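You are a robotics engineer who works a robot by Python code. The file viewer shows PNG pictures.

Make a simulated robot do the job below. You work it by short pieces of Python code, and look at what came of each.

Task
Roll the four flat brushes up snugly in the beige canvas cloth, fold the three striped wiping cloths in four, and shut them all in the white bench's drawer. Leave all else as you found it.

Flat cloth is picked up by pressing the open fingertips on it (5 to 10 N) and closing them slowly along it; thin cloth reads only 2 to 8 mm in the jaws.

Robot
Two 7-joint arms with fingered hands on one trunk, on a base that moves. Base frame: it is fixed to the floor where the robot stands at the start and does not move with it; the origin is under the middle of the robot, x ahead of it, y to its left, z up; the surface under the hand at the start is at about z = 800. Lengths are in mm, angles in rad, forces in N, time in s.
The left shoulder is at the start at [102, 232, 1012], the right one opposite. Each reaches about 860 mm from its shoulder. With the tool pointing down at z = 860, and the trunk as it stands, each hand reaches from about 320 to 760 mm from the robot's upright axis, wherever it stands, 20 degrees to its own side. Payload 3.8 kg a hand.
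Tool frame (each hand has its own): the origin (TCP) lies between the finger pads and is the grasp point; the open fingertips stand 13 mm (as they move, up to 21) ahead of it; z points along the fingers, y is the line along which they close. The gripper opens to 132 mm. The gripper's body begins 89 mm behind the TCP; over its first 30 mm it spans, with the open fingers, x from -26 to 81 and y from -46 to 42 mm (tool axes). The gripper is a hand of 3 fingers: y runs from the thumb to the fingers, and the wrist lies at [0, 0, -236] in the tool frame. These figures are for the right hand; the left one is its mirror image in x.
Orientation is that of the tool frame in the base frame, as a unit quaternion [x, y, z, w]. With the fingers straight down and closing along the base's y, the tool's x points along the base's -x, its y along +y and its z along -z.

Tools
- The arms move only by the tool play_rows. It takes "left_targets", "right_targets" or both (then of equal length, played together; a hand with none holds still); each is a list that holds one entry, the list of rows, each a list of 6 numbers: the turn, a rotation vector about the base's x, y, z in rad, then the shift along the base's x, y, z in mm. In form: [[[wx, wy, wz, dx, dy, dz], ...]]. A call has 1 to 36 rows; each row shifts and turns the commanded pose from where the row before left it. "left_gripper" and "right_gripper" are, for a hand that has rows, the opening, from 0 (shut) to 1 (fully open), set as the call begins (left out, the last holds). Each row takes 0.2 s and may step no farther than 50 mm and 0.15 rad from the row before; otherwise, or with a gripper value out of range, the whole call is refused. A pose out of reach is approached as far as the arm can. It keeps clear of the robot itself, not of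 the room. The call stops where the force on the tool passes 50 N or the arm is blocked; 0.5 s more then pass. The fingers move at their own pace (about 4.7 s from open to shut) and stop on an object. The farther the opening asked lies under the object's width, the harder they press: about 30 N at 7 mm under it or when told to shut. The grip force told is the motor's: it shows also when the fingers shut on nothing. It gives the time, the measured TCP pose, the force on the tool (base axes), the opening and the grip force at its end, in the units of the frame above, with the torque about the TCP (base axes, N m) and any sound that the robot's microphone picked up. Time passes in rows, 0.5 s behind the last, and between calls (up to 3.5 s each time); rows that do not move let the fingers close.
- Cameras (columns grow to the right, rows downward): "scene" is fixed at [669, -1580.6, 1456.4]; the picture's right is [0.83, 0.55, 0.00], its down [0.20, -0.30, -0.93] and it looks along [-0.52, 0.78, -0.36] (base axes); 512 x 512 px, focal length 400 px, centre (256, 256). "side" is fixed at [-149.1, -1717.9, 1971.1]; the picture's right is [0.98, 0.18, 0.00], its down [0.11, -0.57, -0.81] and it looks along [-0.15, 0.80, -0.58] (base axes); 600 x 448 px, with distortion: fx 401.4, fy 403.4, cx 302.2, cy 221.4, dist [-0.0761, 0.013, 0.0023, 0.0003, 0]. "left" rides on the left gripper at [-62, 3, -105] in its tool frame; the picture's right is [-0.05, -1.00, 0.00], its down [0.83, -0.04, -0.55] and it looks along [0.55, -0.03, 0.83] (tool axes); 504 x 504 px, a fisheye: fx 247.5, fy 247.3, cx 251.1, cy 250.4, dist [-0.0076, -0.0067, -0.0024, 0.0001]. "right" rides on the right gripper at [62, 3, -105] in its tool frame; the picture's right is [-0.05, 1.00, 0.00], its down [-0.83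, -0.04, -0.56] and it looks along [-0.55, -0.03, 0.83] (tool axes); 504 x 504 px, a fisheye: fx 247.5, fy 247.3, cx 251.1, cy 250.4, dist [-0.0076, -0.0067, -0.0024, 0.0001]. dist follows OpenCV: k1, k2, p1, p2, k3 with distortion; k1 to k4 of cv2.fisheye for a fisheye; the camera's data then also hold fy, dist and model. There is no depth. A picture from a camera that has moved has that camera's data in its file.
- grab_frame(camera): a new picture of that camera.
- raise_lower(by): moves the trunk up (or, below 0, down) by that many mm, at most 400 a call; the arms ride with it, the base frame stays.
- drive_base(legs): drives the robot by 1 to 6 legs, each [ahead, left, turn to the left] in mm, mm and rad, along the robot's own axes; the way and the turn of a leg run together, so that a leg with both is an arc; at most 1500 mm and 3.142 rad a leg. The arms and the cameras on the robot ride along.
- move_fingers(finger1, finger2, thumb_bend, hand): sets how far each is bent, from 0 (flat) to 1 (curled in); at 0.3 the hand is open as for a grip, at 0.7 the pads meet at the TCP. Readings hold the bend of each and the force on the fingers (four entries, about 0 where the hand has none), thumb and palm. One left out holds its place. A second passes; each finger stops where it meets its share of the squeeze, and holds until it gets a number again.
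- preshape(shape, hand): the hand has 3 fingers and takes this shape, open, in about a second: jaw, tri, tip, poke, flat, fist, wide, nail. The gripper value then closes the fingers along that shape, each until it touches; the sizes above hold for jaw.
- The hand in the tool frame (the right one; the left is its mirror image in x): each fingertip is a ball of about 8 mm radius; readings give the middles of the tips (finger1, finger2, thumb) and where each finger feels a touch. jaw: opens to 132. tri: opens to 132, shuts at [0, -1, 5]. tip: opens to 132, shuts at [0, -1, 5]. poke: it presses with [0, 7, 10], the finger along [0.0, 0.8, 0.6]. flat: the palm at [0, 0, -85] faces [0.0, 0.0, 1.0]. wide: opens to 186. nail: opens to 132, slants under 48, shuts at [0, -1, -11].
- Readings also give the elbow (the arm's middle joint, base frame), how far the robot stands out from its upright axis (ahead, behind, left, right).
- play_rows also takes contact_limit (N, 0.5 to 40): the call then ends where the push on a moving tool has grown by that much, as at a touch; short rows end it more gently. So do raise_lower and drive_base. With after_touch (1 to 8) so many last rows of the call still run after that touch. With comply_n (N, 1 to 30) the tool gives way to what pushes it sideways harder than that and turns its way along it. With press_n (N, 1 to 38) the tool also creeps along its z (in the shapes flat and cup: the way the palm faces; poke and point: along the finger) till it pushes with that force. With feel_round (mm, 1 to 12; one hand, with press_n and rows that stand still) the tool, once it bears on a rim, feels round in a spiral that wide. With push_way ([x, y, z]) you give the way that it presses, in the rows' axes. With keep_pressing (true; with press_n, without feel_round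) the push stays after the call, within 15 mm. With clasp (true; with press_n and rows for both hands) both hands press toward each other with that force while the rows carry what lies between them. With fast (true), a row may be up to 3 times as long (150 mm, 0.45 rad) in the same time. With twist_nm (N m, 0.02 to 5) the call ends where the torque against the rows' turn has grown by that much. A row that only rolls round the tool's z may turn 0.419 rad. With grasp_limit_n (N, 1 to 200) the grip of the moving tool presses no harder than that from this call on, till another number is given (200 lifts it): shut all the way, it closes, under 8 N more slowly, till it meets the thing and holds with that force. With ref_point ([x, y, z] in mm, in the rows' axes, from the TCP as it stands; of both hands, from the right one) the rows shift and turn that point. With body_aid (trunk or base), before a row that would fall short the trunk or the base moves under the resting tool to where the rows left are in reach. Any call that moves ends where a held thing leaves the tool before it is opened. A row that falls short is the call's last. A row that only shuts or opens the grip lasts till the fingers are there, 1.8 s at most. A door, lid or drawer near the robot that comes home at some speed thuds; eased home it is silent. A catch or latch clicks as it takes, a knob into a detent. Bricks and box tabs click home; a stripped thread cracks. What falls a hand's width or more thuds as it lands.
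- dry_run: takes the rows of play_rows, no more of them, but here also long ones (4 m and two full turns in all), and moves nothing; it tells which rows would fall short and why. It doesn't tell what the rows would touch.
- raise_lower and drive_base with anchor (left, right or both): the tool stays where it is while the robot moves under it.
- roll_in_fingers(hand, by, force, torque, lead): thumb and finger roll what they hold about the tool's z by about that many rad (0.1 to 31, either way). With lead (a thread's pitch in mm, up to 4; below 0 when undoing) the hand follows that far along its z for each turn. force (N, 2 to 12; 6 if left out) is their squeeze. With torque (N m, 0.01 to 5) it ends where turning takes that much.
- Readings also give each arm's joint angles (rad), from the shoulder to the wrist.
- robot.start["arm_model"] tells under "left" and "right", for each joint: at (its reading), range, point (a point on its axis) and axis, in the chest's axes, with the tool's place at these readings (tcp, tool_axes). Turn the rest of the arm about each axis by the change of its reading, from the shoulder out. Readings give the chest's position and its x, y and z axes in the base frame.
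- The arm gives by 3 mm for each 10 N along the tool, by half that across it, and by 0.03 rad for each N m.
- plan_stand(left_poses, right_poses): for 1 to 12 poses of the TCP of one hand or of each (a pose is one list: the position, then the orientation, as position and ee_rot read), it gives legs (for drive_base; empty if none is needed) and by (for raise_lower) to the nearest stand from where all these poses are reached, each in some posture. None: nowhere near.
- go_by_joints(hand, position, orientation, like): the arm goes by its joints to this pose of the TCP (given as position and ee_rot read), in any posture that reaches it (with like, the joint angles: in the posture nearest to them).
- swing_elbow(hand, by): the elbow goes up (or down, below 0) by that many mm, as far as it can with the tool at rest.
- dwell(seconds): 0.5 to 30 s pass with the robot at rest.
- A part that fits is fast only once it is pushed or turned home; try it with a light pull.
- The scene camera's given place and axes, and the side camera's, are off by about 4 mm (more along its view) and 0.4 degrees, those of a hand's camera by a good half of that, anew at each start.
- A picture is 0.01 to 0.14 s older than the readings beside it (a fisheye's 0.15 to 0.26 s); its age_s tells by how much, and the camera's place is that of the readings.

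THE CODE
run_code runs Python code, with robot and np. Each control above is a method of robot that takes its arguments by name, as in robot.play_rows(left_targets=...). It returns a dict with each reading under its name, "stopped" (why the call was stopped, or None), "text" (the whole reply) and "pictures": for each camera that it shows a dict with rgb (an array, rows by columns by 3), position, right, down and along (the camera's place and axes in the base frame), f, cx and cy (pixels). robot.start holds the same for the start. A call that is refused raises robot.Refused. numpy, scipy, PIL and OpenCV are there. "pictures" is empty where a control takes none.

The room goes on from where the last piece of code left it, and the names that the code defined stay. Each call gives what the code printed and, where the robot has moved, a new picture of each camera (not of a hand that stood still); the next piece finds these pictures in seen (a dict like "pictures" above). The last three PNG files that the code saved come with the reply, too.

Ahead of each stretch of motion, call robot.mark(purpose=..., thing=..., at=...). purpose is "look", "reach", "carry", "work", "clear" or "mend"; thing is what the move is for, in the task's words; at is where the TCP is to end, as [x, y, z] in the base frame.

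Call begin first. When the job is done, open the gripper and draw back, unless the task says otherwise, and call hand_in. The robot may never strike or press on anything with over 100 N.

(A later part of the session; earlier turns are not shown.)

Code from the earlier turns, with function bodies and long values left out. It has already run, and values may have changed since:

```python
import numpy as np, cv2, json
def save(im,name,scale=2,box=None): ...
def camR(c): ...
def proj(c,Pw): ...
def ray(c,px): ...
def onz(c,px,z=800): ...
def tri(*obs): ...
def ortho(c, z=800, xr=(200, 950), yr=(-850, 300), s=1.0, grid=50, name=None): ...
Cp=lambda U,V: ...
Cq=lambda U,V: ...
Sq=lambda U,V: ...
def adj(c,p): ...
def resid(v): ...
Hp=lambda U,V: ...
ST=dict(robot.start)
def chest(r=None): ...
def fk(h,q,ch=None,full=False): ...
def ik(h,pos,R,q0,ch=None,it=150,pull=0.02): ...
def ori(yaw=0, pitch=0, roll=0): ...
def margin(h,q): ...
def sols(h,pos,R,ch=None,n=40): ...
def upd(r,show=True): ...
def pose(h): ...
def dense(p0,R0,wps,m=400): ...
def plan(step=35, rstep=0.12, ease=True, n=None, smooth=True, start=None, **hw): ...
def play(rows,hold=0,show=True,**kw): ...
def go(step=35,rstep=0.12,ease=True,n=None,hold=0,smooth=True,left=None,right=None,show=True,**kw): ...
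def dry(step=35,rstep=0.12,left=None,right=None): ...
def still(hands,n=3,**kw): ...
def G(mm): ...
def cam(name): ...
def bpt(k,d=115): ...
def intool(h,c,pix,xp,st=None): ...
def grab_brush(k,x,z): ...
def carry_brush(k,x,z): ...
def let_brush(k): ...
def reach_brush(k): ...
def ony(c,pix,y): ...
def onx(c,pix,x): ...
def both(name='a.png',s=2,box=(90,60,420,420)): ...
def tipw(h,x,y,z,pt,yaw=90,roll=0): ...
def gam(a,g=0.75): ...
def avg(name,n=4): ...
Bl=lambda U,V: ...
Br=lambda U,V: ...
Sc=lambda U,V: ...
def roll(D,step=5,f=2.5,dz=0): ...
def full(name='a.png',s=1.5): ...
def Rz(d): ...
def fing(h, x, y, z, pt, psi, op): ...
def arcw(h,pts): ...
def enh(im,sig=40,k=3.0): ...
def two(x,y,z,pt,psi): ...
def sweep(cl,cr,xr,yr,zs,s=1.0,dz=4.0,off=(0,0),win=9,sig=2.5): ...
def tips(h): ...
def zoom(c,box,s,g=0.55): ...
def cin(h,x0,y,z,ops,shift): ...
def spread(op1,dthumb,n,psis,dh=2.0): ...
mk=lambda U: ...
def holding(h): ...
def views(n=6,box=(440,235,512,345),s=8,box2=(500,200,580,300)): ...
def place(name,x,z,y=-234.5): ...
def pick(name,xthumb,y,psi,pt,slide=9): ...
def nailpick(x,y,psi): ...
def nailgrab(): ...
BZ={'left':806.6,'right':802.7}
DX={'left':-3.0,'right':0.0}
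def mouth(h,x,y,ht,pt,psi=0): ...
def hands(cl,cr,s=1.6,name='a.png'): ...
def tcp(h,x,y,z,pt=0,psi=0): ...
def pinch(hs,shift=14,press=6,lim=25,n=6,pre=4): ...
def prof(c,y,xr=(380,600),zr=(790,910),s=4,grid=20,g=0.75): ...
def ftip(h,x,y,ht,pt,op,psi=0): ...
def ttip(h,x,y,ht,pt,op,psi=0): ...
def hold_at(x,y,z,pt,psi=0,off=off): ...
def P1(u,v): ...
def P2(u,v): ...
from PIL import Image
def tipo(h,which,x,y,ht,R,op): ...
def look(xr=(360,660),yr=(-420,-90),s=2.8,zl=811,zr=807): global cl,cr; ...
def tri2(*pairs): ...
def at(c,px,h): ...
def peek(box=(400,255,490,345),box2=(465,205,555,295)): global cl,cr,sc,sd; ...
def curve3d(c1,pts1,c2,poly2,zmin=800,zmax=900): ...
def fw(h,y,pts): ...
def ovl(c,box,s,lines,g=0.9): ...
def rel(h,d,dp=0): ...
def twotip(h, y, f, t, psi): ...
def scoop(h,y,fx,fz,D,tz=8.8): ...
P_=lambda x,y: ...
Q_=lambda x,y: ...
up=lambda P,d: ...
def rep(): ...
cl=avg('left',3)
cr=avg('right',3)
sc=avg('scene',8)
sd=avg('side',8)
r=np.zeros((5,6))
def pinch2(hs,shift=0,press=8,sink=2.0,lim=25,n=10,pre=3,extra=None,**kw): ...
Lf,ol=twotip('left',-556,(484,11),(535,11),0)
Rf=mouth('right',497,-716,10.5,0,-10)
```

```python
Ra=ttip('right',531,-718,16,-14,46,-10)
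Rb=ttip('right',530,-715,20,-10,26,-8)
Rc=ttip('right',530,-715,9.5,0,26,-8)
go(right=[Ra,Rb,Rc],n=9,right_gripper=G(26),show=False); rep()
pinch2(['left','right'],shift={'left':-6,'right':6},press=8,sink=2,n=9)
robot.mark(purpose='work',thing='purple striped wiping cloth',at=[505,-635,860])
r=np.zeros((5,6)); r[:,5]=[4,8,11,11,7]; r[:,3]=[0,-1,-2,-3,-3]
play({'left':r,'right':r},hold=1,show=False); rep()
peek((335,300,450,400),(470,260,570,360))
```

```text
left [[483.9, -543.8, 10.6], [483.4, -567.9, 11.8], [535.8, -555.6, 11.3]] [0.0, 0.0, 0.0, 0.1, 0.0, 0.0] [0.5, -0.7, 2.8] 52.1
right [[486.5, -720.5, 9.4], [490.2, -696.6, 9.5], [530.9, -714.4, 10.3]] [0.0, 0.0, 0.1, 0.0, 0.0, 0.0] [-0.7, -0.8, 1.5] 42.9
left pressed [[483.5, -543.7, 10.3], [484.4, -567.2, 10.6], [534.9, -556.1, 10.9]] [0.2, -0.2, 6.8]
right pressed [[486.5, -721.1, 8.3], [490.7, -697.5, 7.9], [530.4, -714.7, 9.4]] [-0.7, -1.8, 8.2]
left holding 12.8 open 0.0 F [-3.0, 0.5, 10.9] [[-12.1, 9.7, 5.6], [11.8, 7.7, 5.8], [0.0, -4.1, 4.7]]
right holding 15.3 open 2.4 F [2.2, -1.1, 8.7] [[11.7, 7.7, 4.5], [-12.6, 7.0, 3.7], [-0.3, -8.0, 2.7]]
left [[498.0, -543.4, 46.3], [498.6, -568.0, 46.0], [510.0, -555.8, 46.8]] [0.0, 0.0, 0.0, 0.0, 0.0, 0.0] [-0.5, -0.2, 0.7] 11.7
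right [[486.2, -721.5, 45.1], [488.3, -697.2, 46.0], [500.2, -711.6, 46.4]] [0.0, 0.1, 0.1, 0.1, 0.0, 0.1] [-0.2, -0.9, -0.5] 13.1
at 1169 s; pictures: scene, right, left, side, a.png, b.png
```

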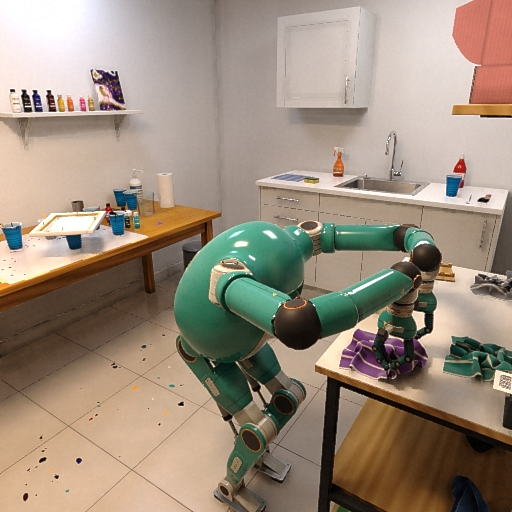

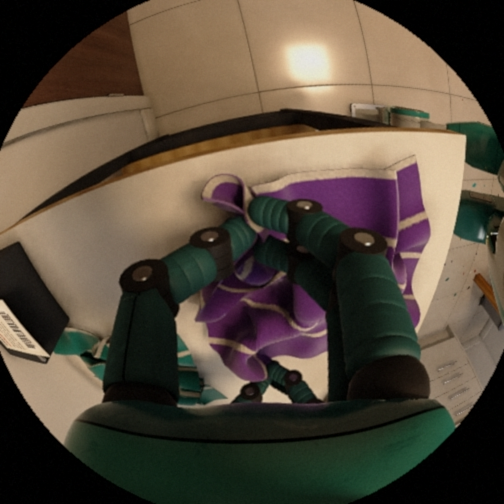

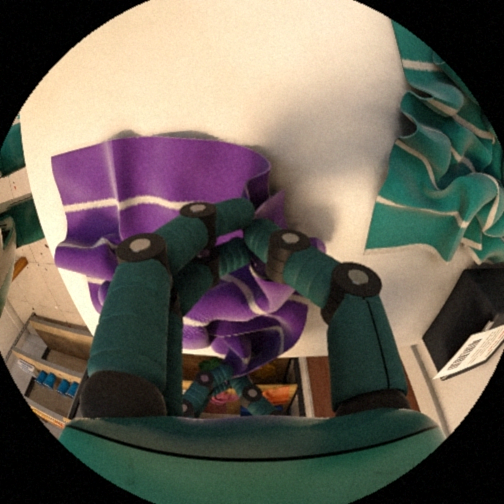

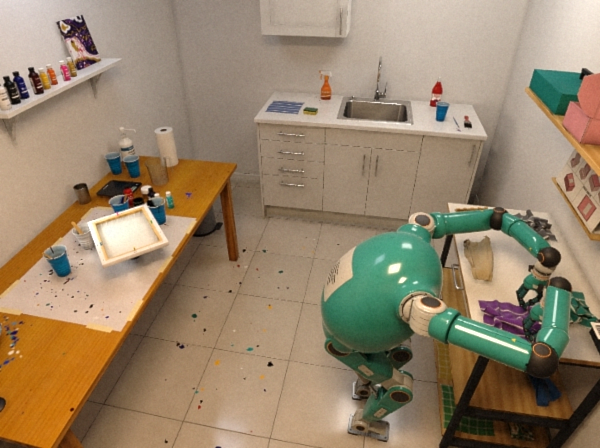

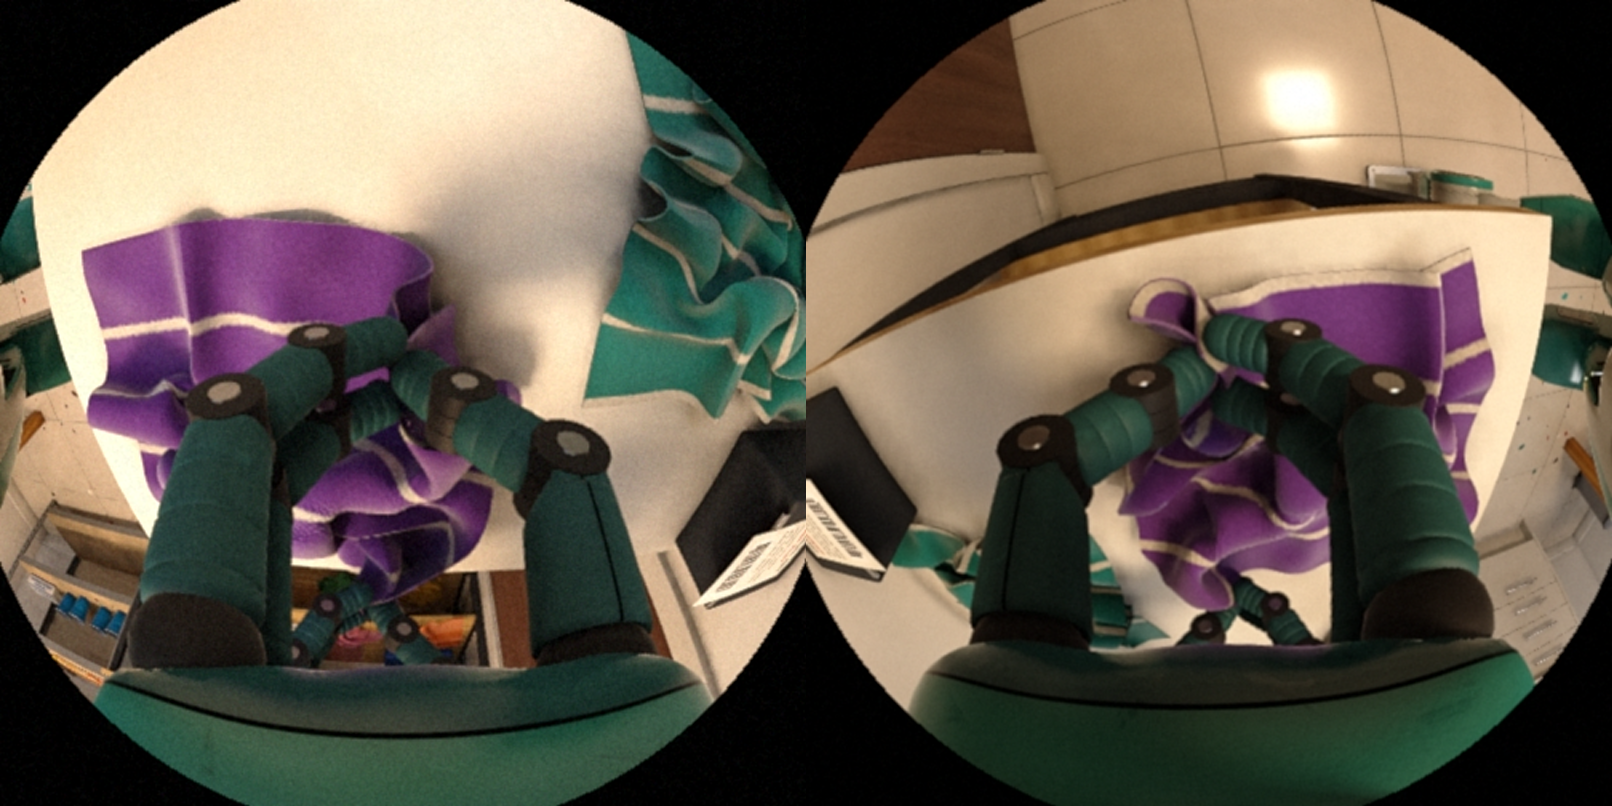

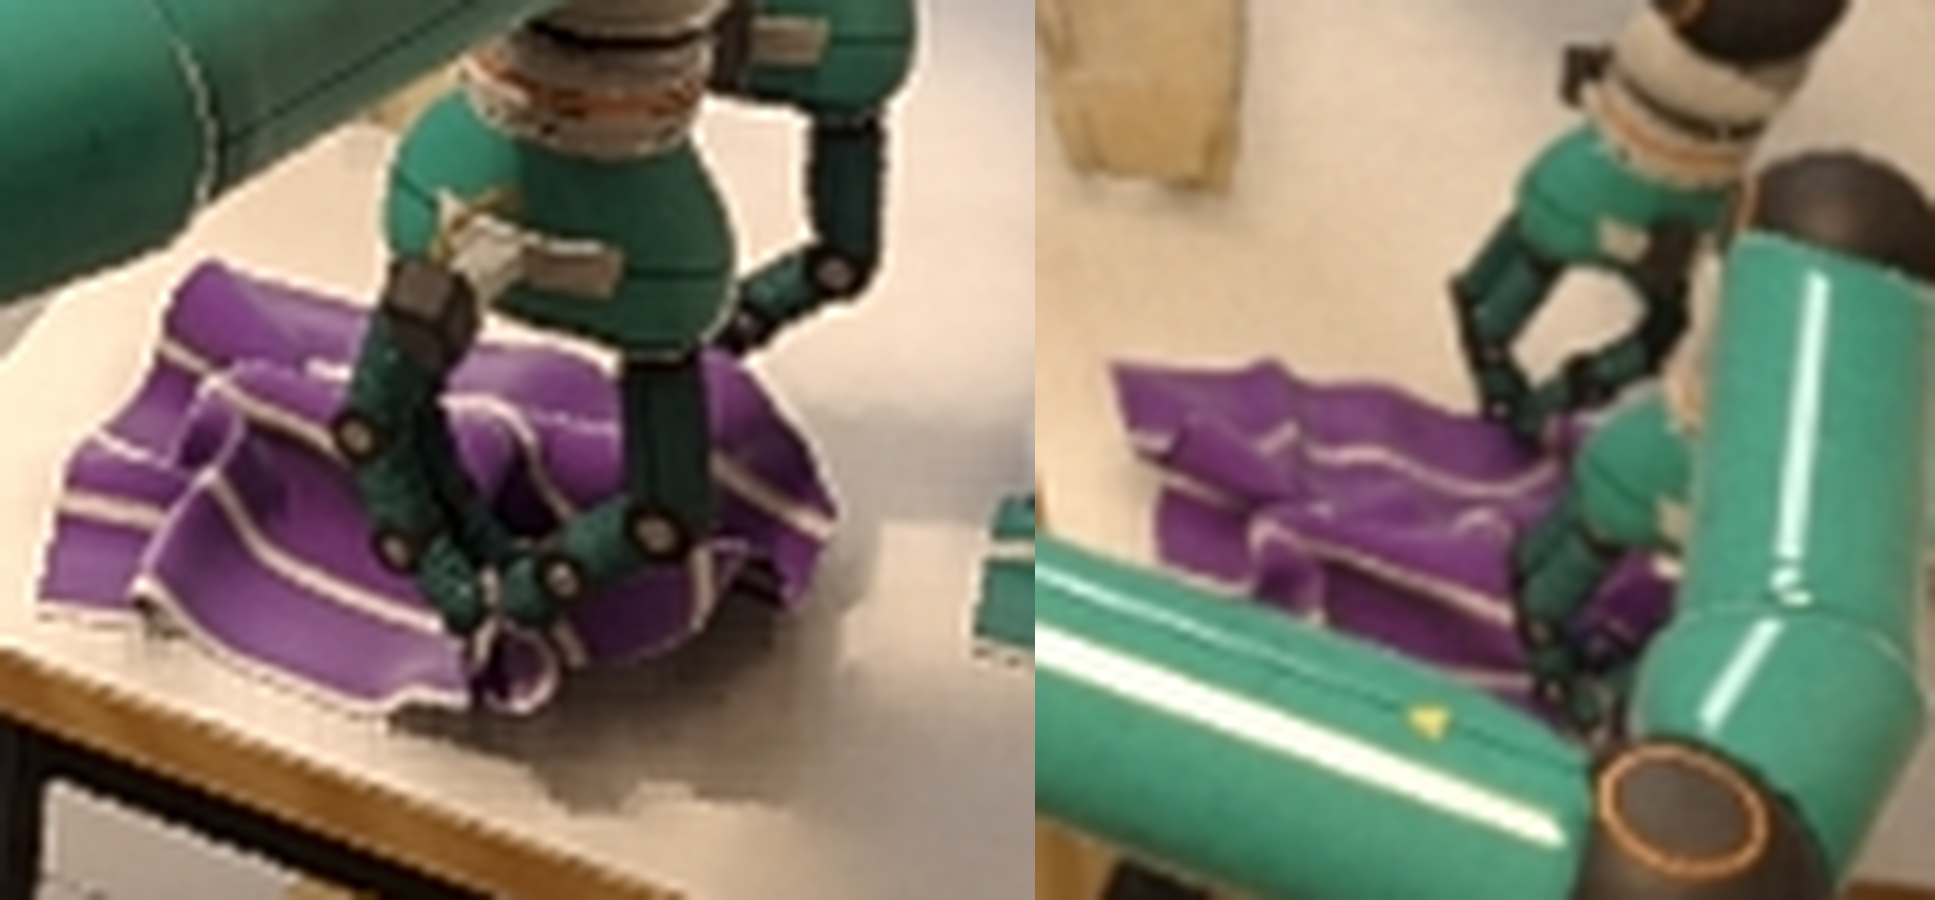

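```python
L=[mouth('left',490,-525,140,10,0),mouth('left',520,-495,250,25,0)]
R=[mouth('right',488,-702,140,10,-3),mouth('right',520,-692,250,25,0)]
dry(left=L,right=R)
go(left=L,right=R,step=22,hold=3,show=False); rep(); print(ST['left_elbow'],ST['right_elbow'])
peek((340,230,480,400),(470,220,590,360))
```

```text
8 rows: every row is in reach
left fingertips at the last pose, as now bent (base frame): [[510.0, -483.0, 1053.0], [511.0, -507.0, 1053.0], [521.0, -495.0, 1059.0]]
right fingertips at the last pose, as now bent (base frame): [[514.0, -704.0, 1050.0], [513.0, -680.0, 1050.0], [525.0, -692.0, 1057.0]]
left [[513.0, -482.9, 246.4], [513.6, -507.5, 246.6], [522.6, -495.3, 252.3]] [0.0, 0.0, 0.0, 0.0, 0.1, 0.1] [-0.5, 0.3, 0.3] 10.9
right [[515.0, -704.5, 247.3], [513.4, -680.1, 247.5], [525.8, -692.8, 253.7]] [0.0, 0.0, 0.1, 0.0, 0.0, 0.0] [-0.3, -1.1, -0.7] 13.1
[339.9, -227.0, 1162.9] [347.1, -957.2, 1153.0]
at 1175 s; pictures: scene, right, left, side, a.png, b.png
```

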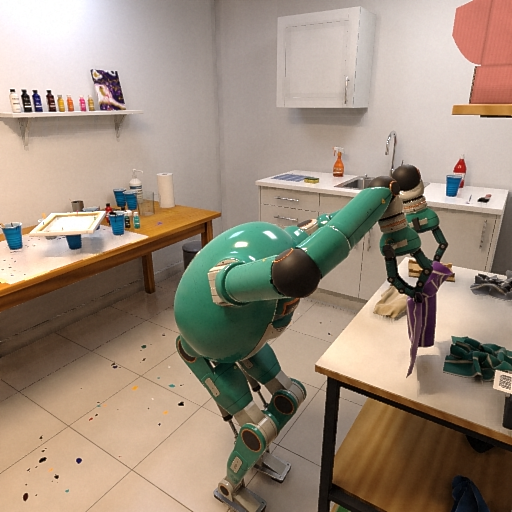

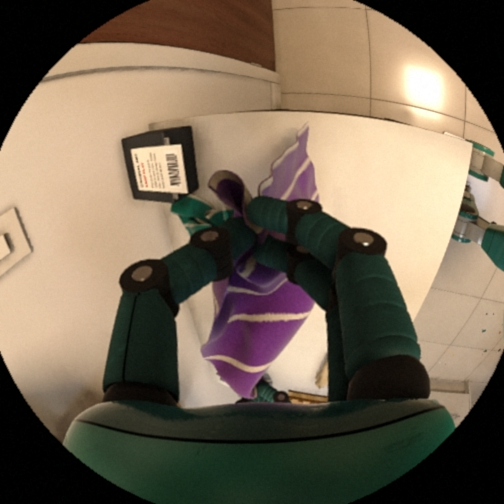

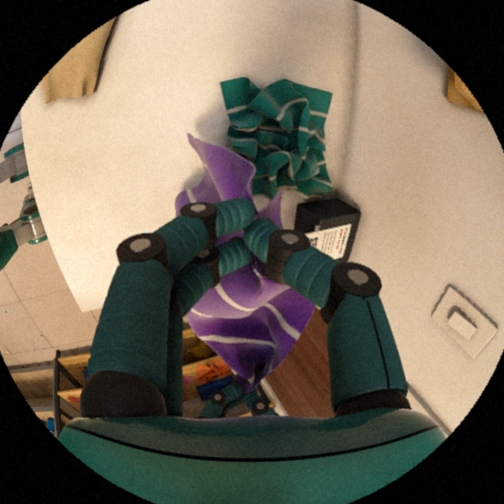

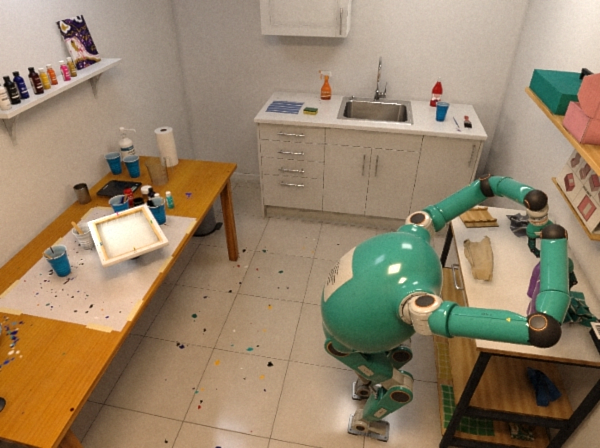

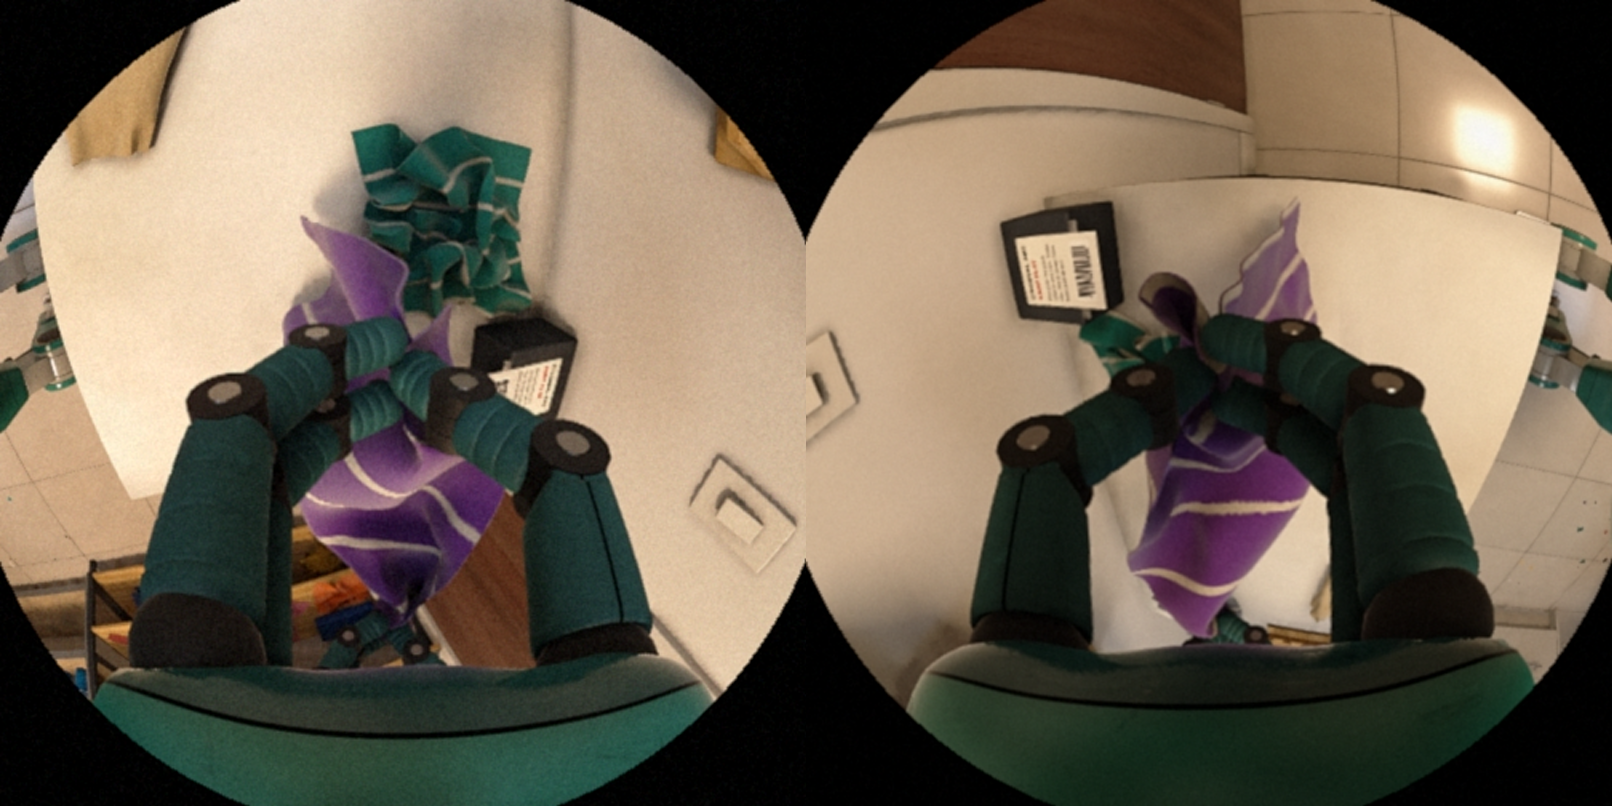

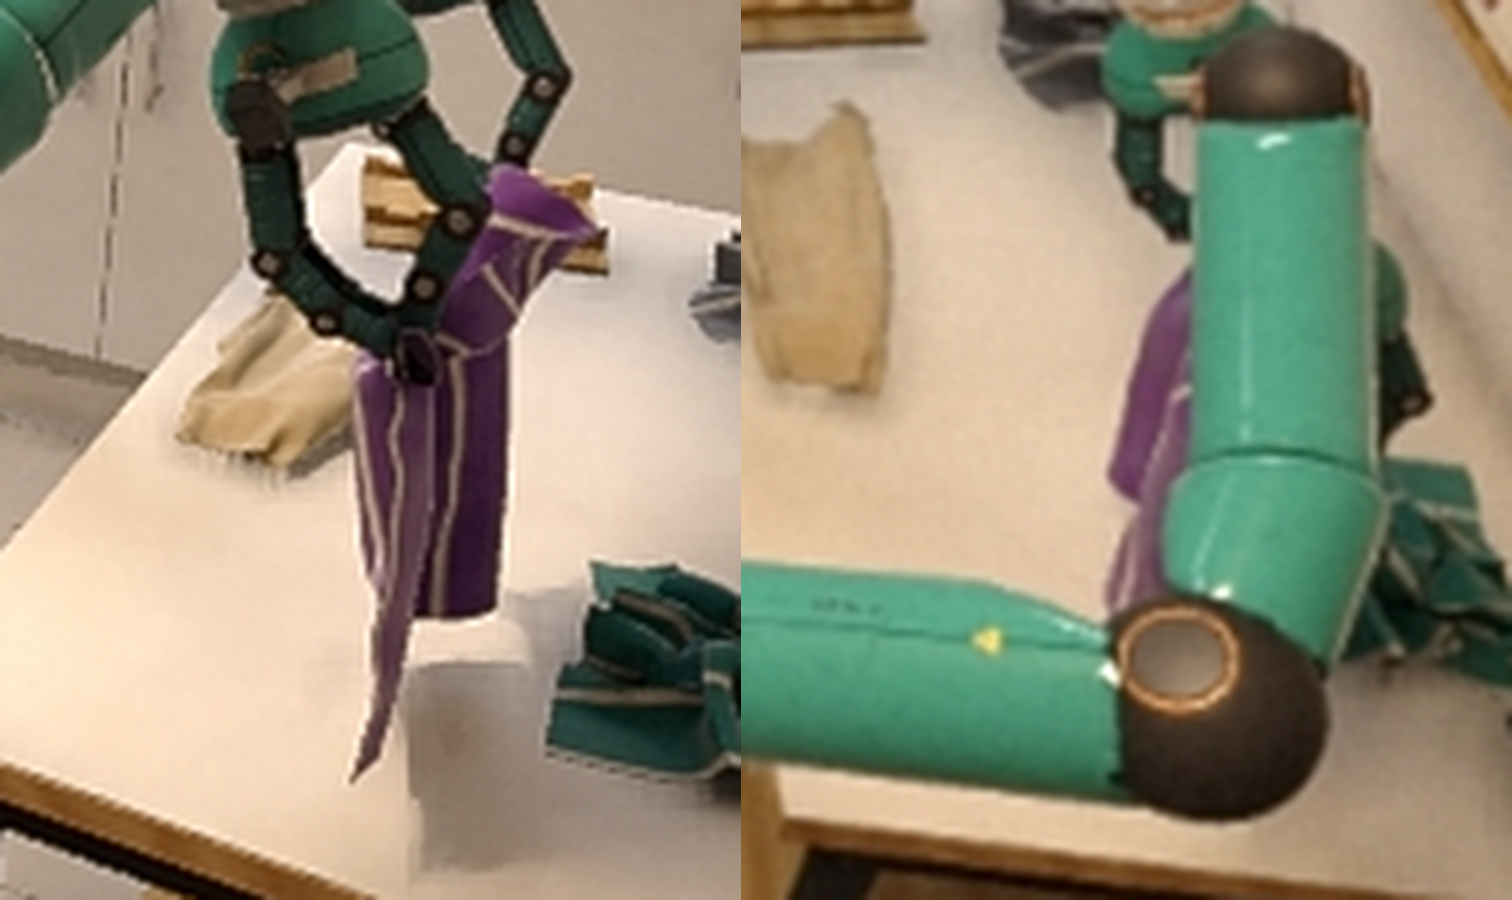

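```python
rl=np.zeros((4,6)); rl[:,4]=2.8; rl[:,3]=8; rr=np.zeros((4,6)); rr[:,4]=-1.7; rr[:,3]=8
play({'left':rl,'right':rr},hold=4,show=False); rep()
peek((370,230,480,400),(490,220,600,360))
```

```text
left [[544.7, -471.4, 245.8], [545.3, -496.0, 246.0], [554.3, -483.8, 251.7]] [0.0, 0.0, 0.0, 0.0, 0.0, 0.0] [-0.2, 0.0, 0.5] 10.9
right [[546.6, -710.8, 247.0], [545.0, -686.4, 247.1], [557.4, -699.1, 253.4]] [0.0, 0.0, 0.0, 0.0, 0.1, 0.1] [-0.4, -0.9, -0.4] 13.1
at 1178 s; pictures: scene, right, left, side, a.png, b.png
```

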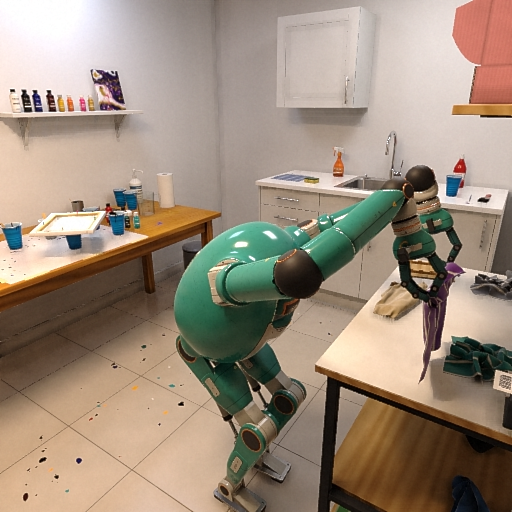

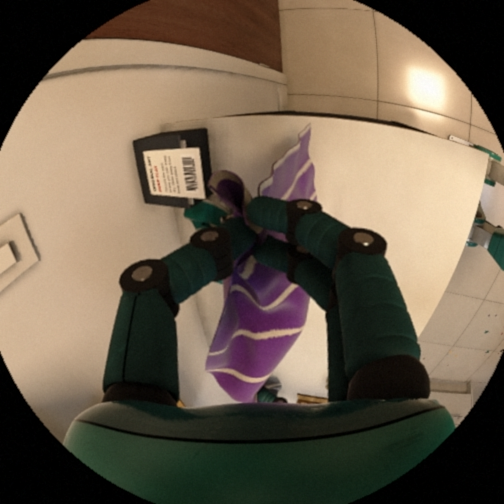

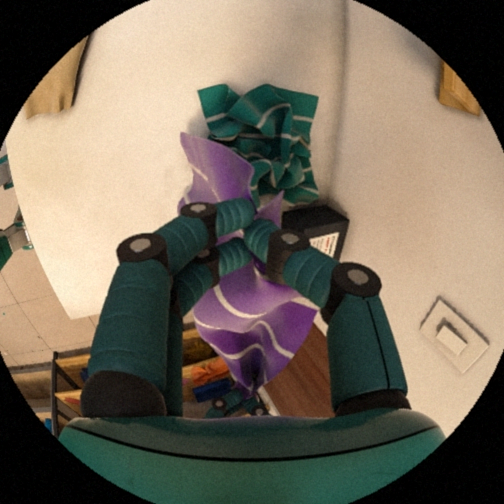

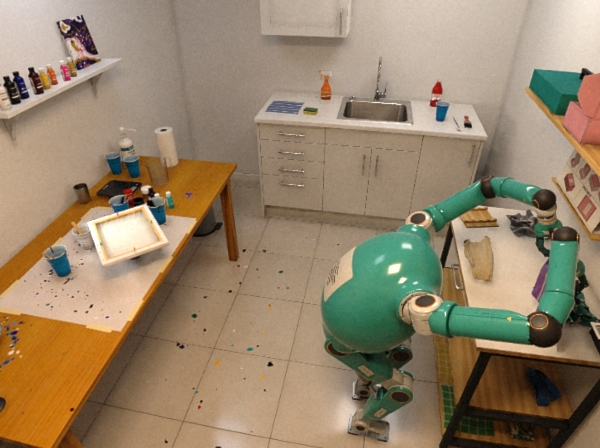

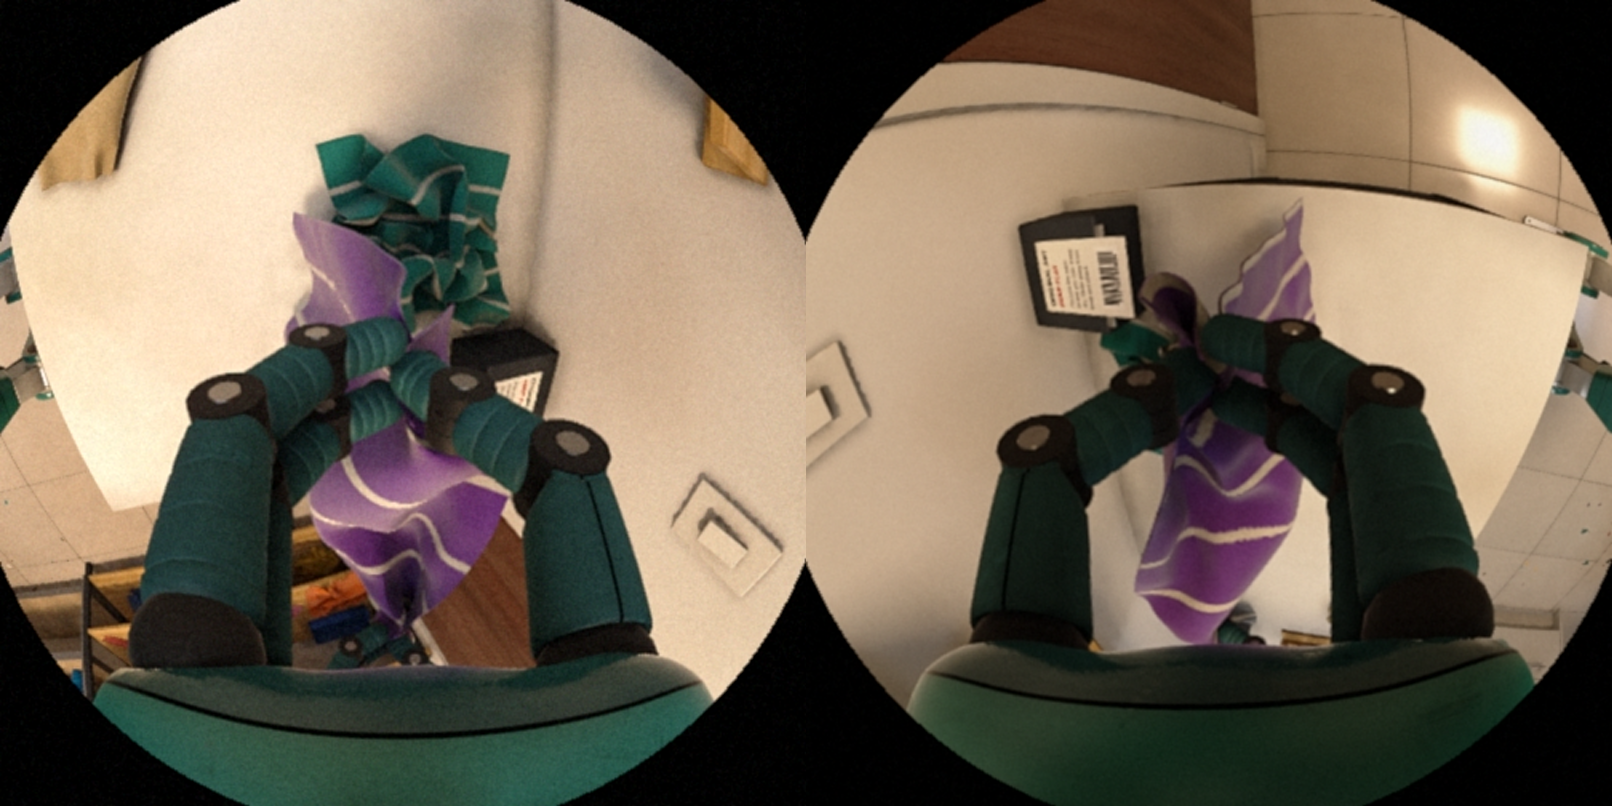

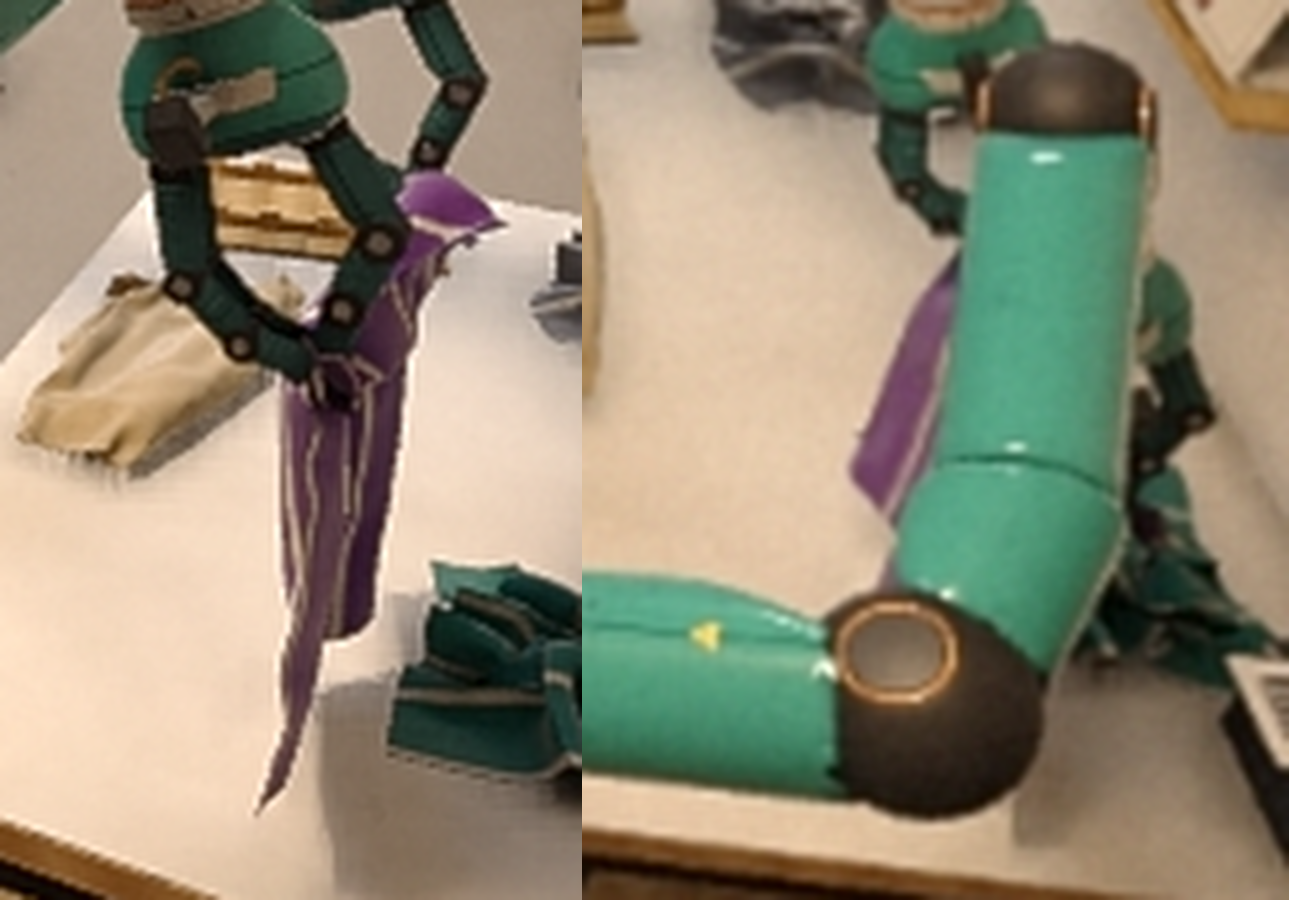

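```python
print('R bottom',tri2((cr,(310,125)),(sc,(418.9+0.8,383.4+0.3))))
for k in range(3):
    rl=np.zeros((2,6)); rl[:,4]=3.5
    play({'left':rl,'right':np.zeros((2,6))},hold=2,show=False)
    print(pose('left')[0][1]-pose('right')[0][1],ST['left_mean force'],ST['right_mean force'],holding('left'),holding('right'))
    if ST['left_mean force'][1]<-0.8: break
peek((370,230,480,400),(490,220,600,360))
```

```text
R bottom (array([ 565.4, -737.4,  848. ]), [1.6, 1.6])
221.8 [-0.19, 0.27, 0.29] [-0.36, -0.9, -0.48] 10.9 13.1
229.60000000000002 [-0.01, 0.13, 0.75] [-0.32, -0.85, -0.48] 10.9 13.1
236.2 [-0.07, -0.32, 0.68] [-0.35, -0.5, -0.5] 10.9 13.1
at 1182 s; pictures: scene, left, side, a.png, b.png
```

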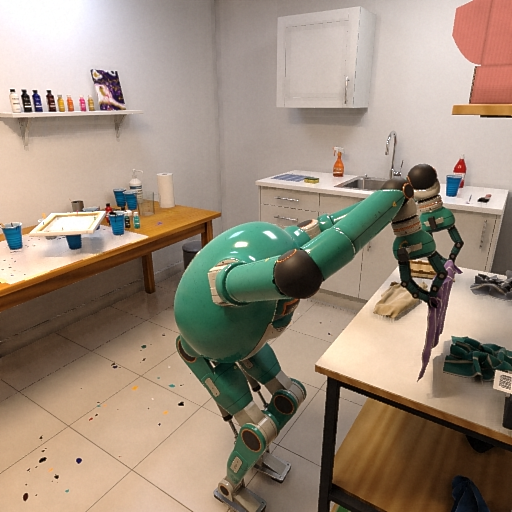

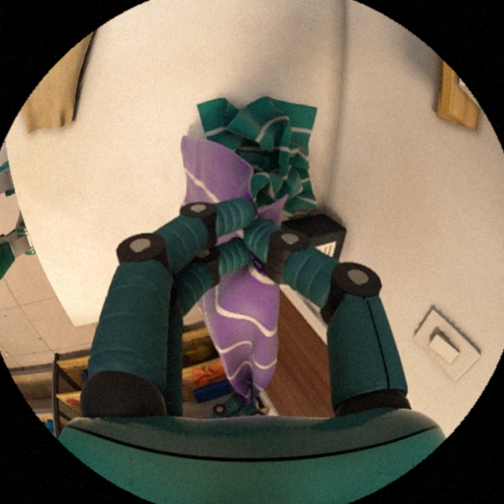

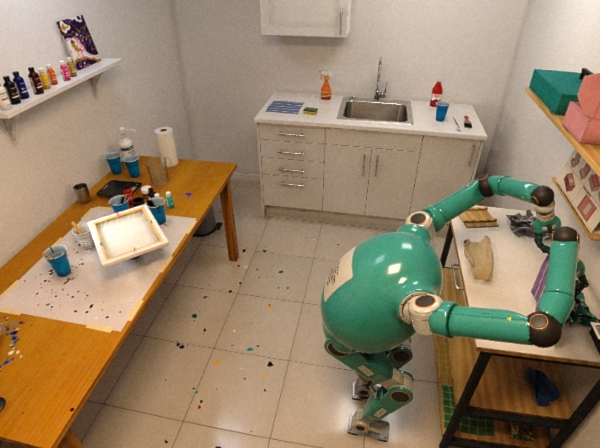

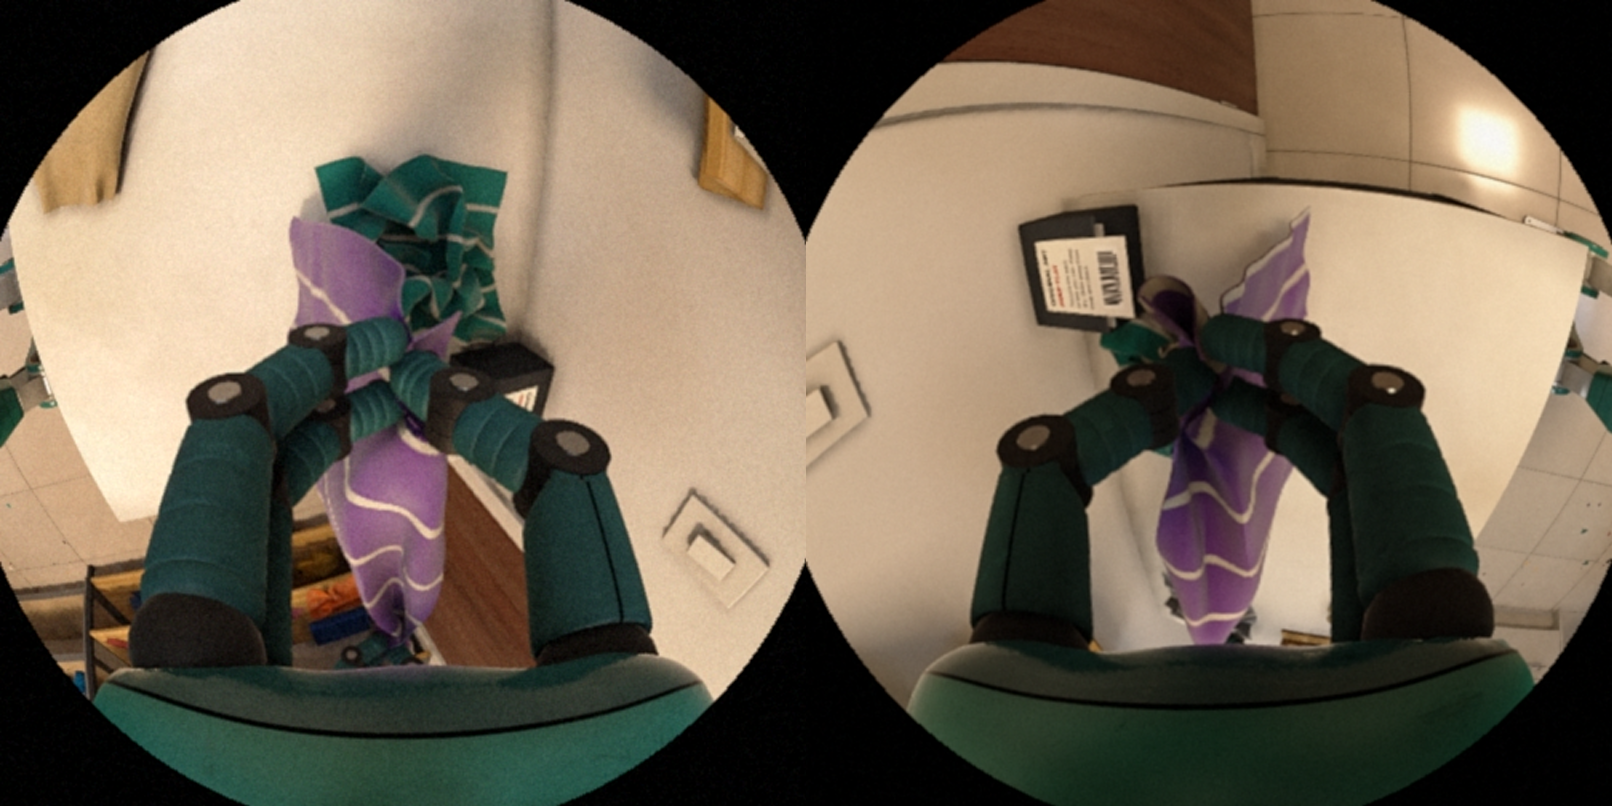

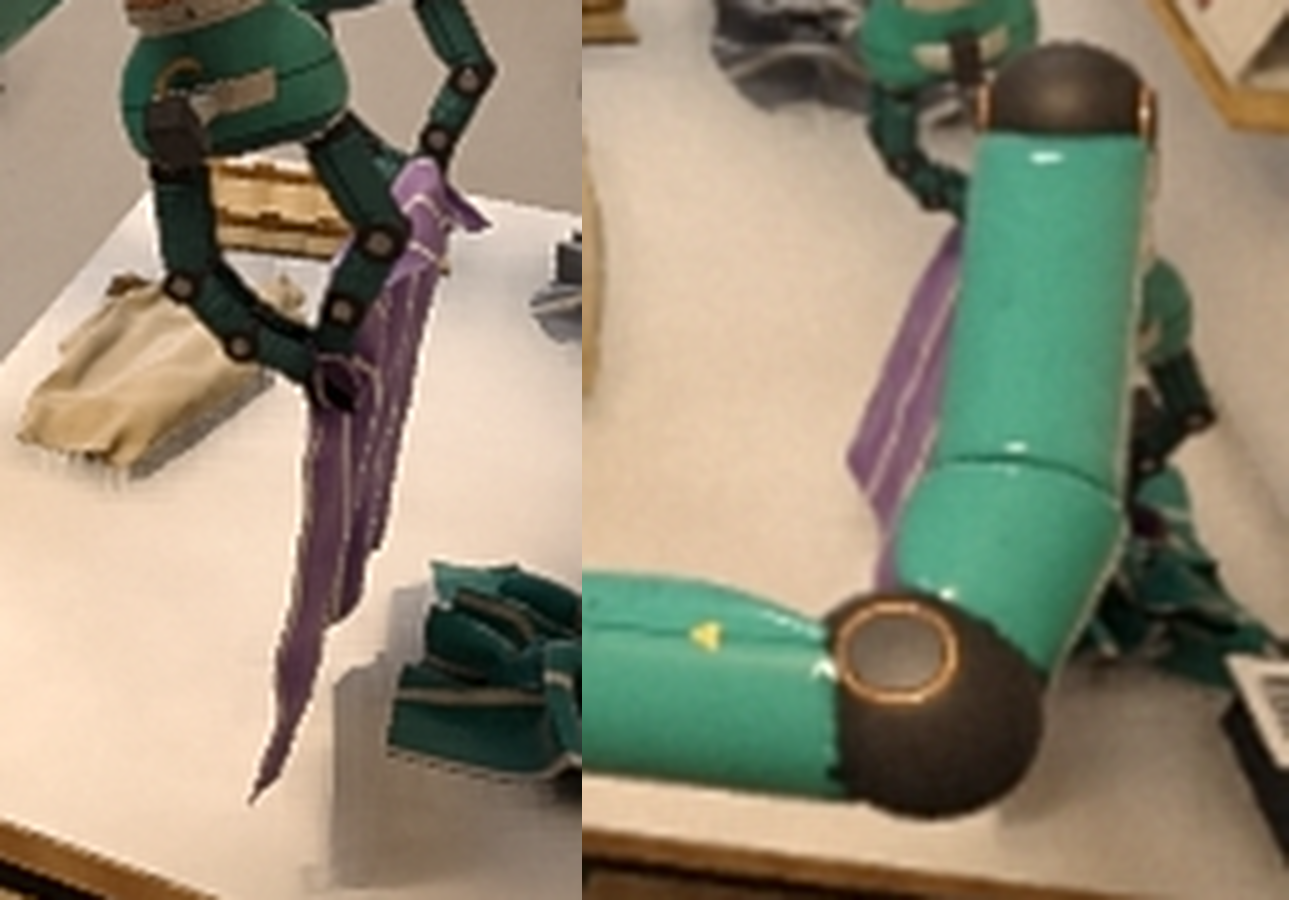

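```python
print('L bottom',tri2((cl,(183,135.6)),(sd,(531.4,291.2))))
def both(x,ht,pt,yc,w,psi=0):
    d=np.array([-np.sin(np.radians(psi)),np.cos(np.radians(psi))])*w/2
    return mouth('left',x+d[0],yc+d[1],ht,pt,psi),mouth('right',x-d[0],yc-d[1],ht,pt,psi)
W=[both(553,212,22,-572,234),both(535,190,20,-568,234),both(470,135,10,-567,234),both(395,80,0,-567,234)]
dry(left=[w[0] for w in W],right=[w[1] for w in W])
go(left=[w[0] for w in W],right=[w[1] for w in W],step=16,hold=2,show=False); rep()
look(xr=(340,620),yr=(-760,-400),s=2.5,zl=808,zr=804)
sc=avg('scene',4); Image.fromarray(zoom(sc,(340,290,470,400),8,0.85)).save('b.png')
```

```text
L bottom (array([ 561.9, -441.9,  823.1]), [0.6, 0.6])
9 rows: every row is in reach
left fingertips at the last pose, as now bent (base frame): [[384.0, -438.0, 886.0], [385.0, -462.0, 886.0], [395.0, -450.0, 887.0]]
right fingertips at the last pose, as now bent (base frame): [[389.0, -696.0, 884.0], [388.0, -672.0, 884.0], [402.0, -684.0, 885.0]]
left [[386.8, -437.4, 79.2], [387.5, -462.0, 78.9], [398.1, -449.8, 80.3]] [0.0, 0.1, 0.0, 0.0, 0.1, 0.0] [-0.3, -0.3, 0.5] 10.9
right [[390.0, -695.9, 80.2], [388.7, -671.5, 81.3], [402.5, -684.2, 81.6]] [0.1, 0.0, 0.1, 0.0, 0.0, 0.1] [-0.3, -0.7, -0.4] 13.1
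at 1186 s; pictures: scene, right, left, side, a.png, c.png, b.png
```

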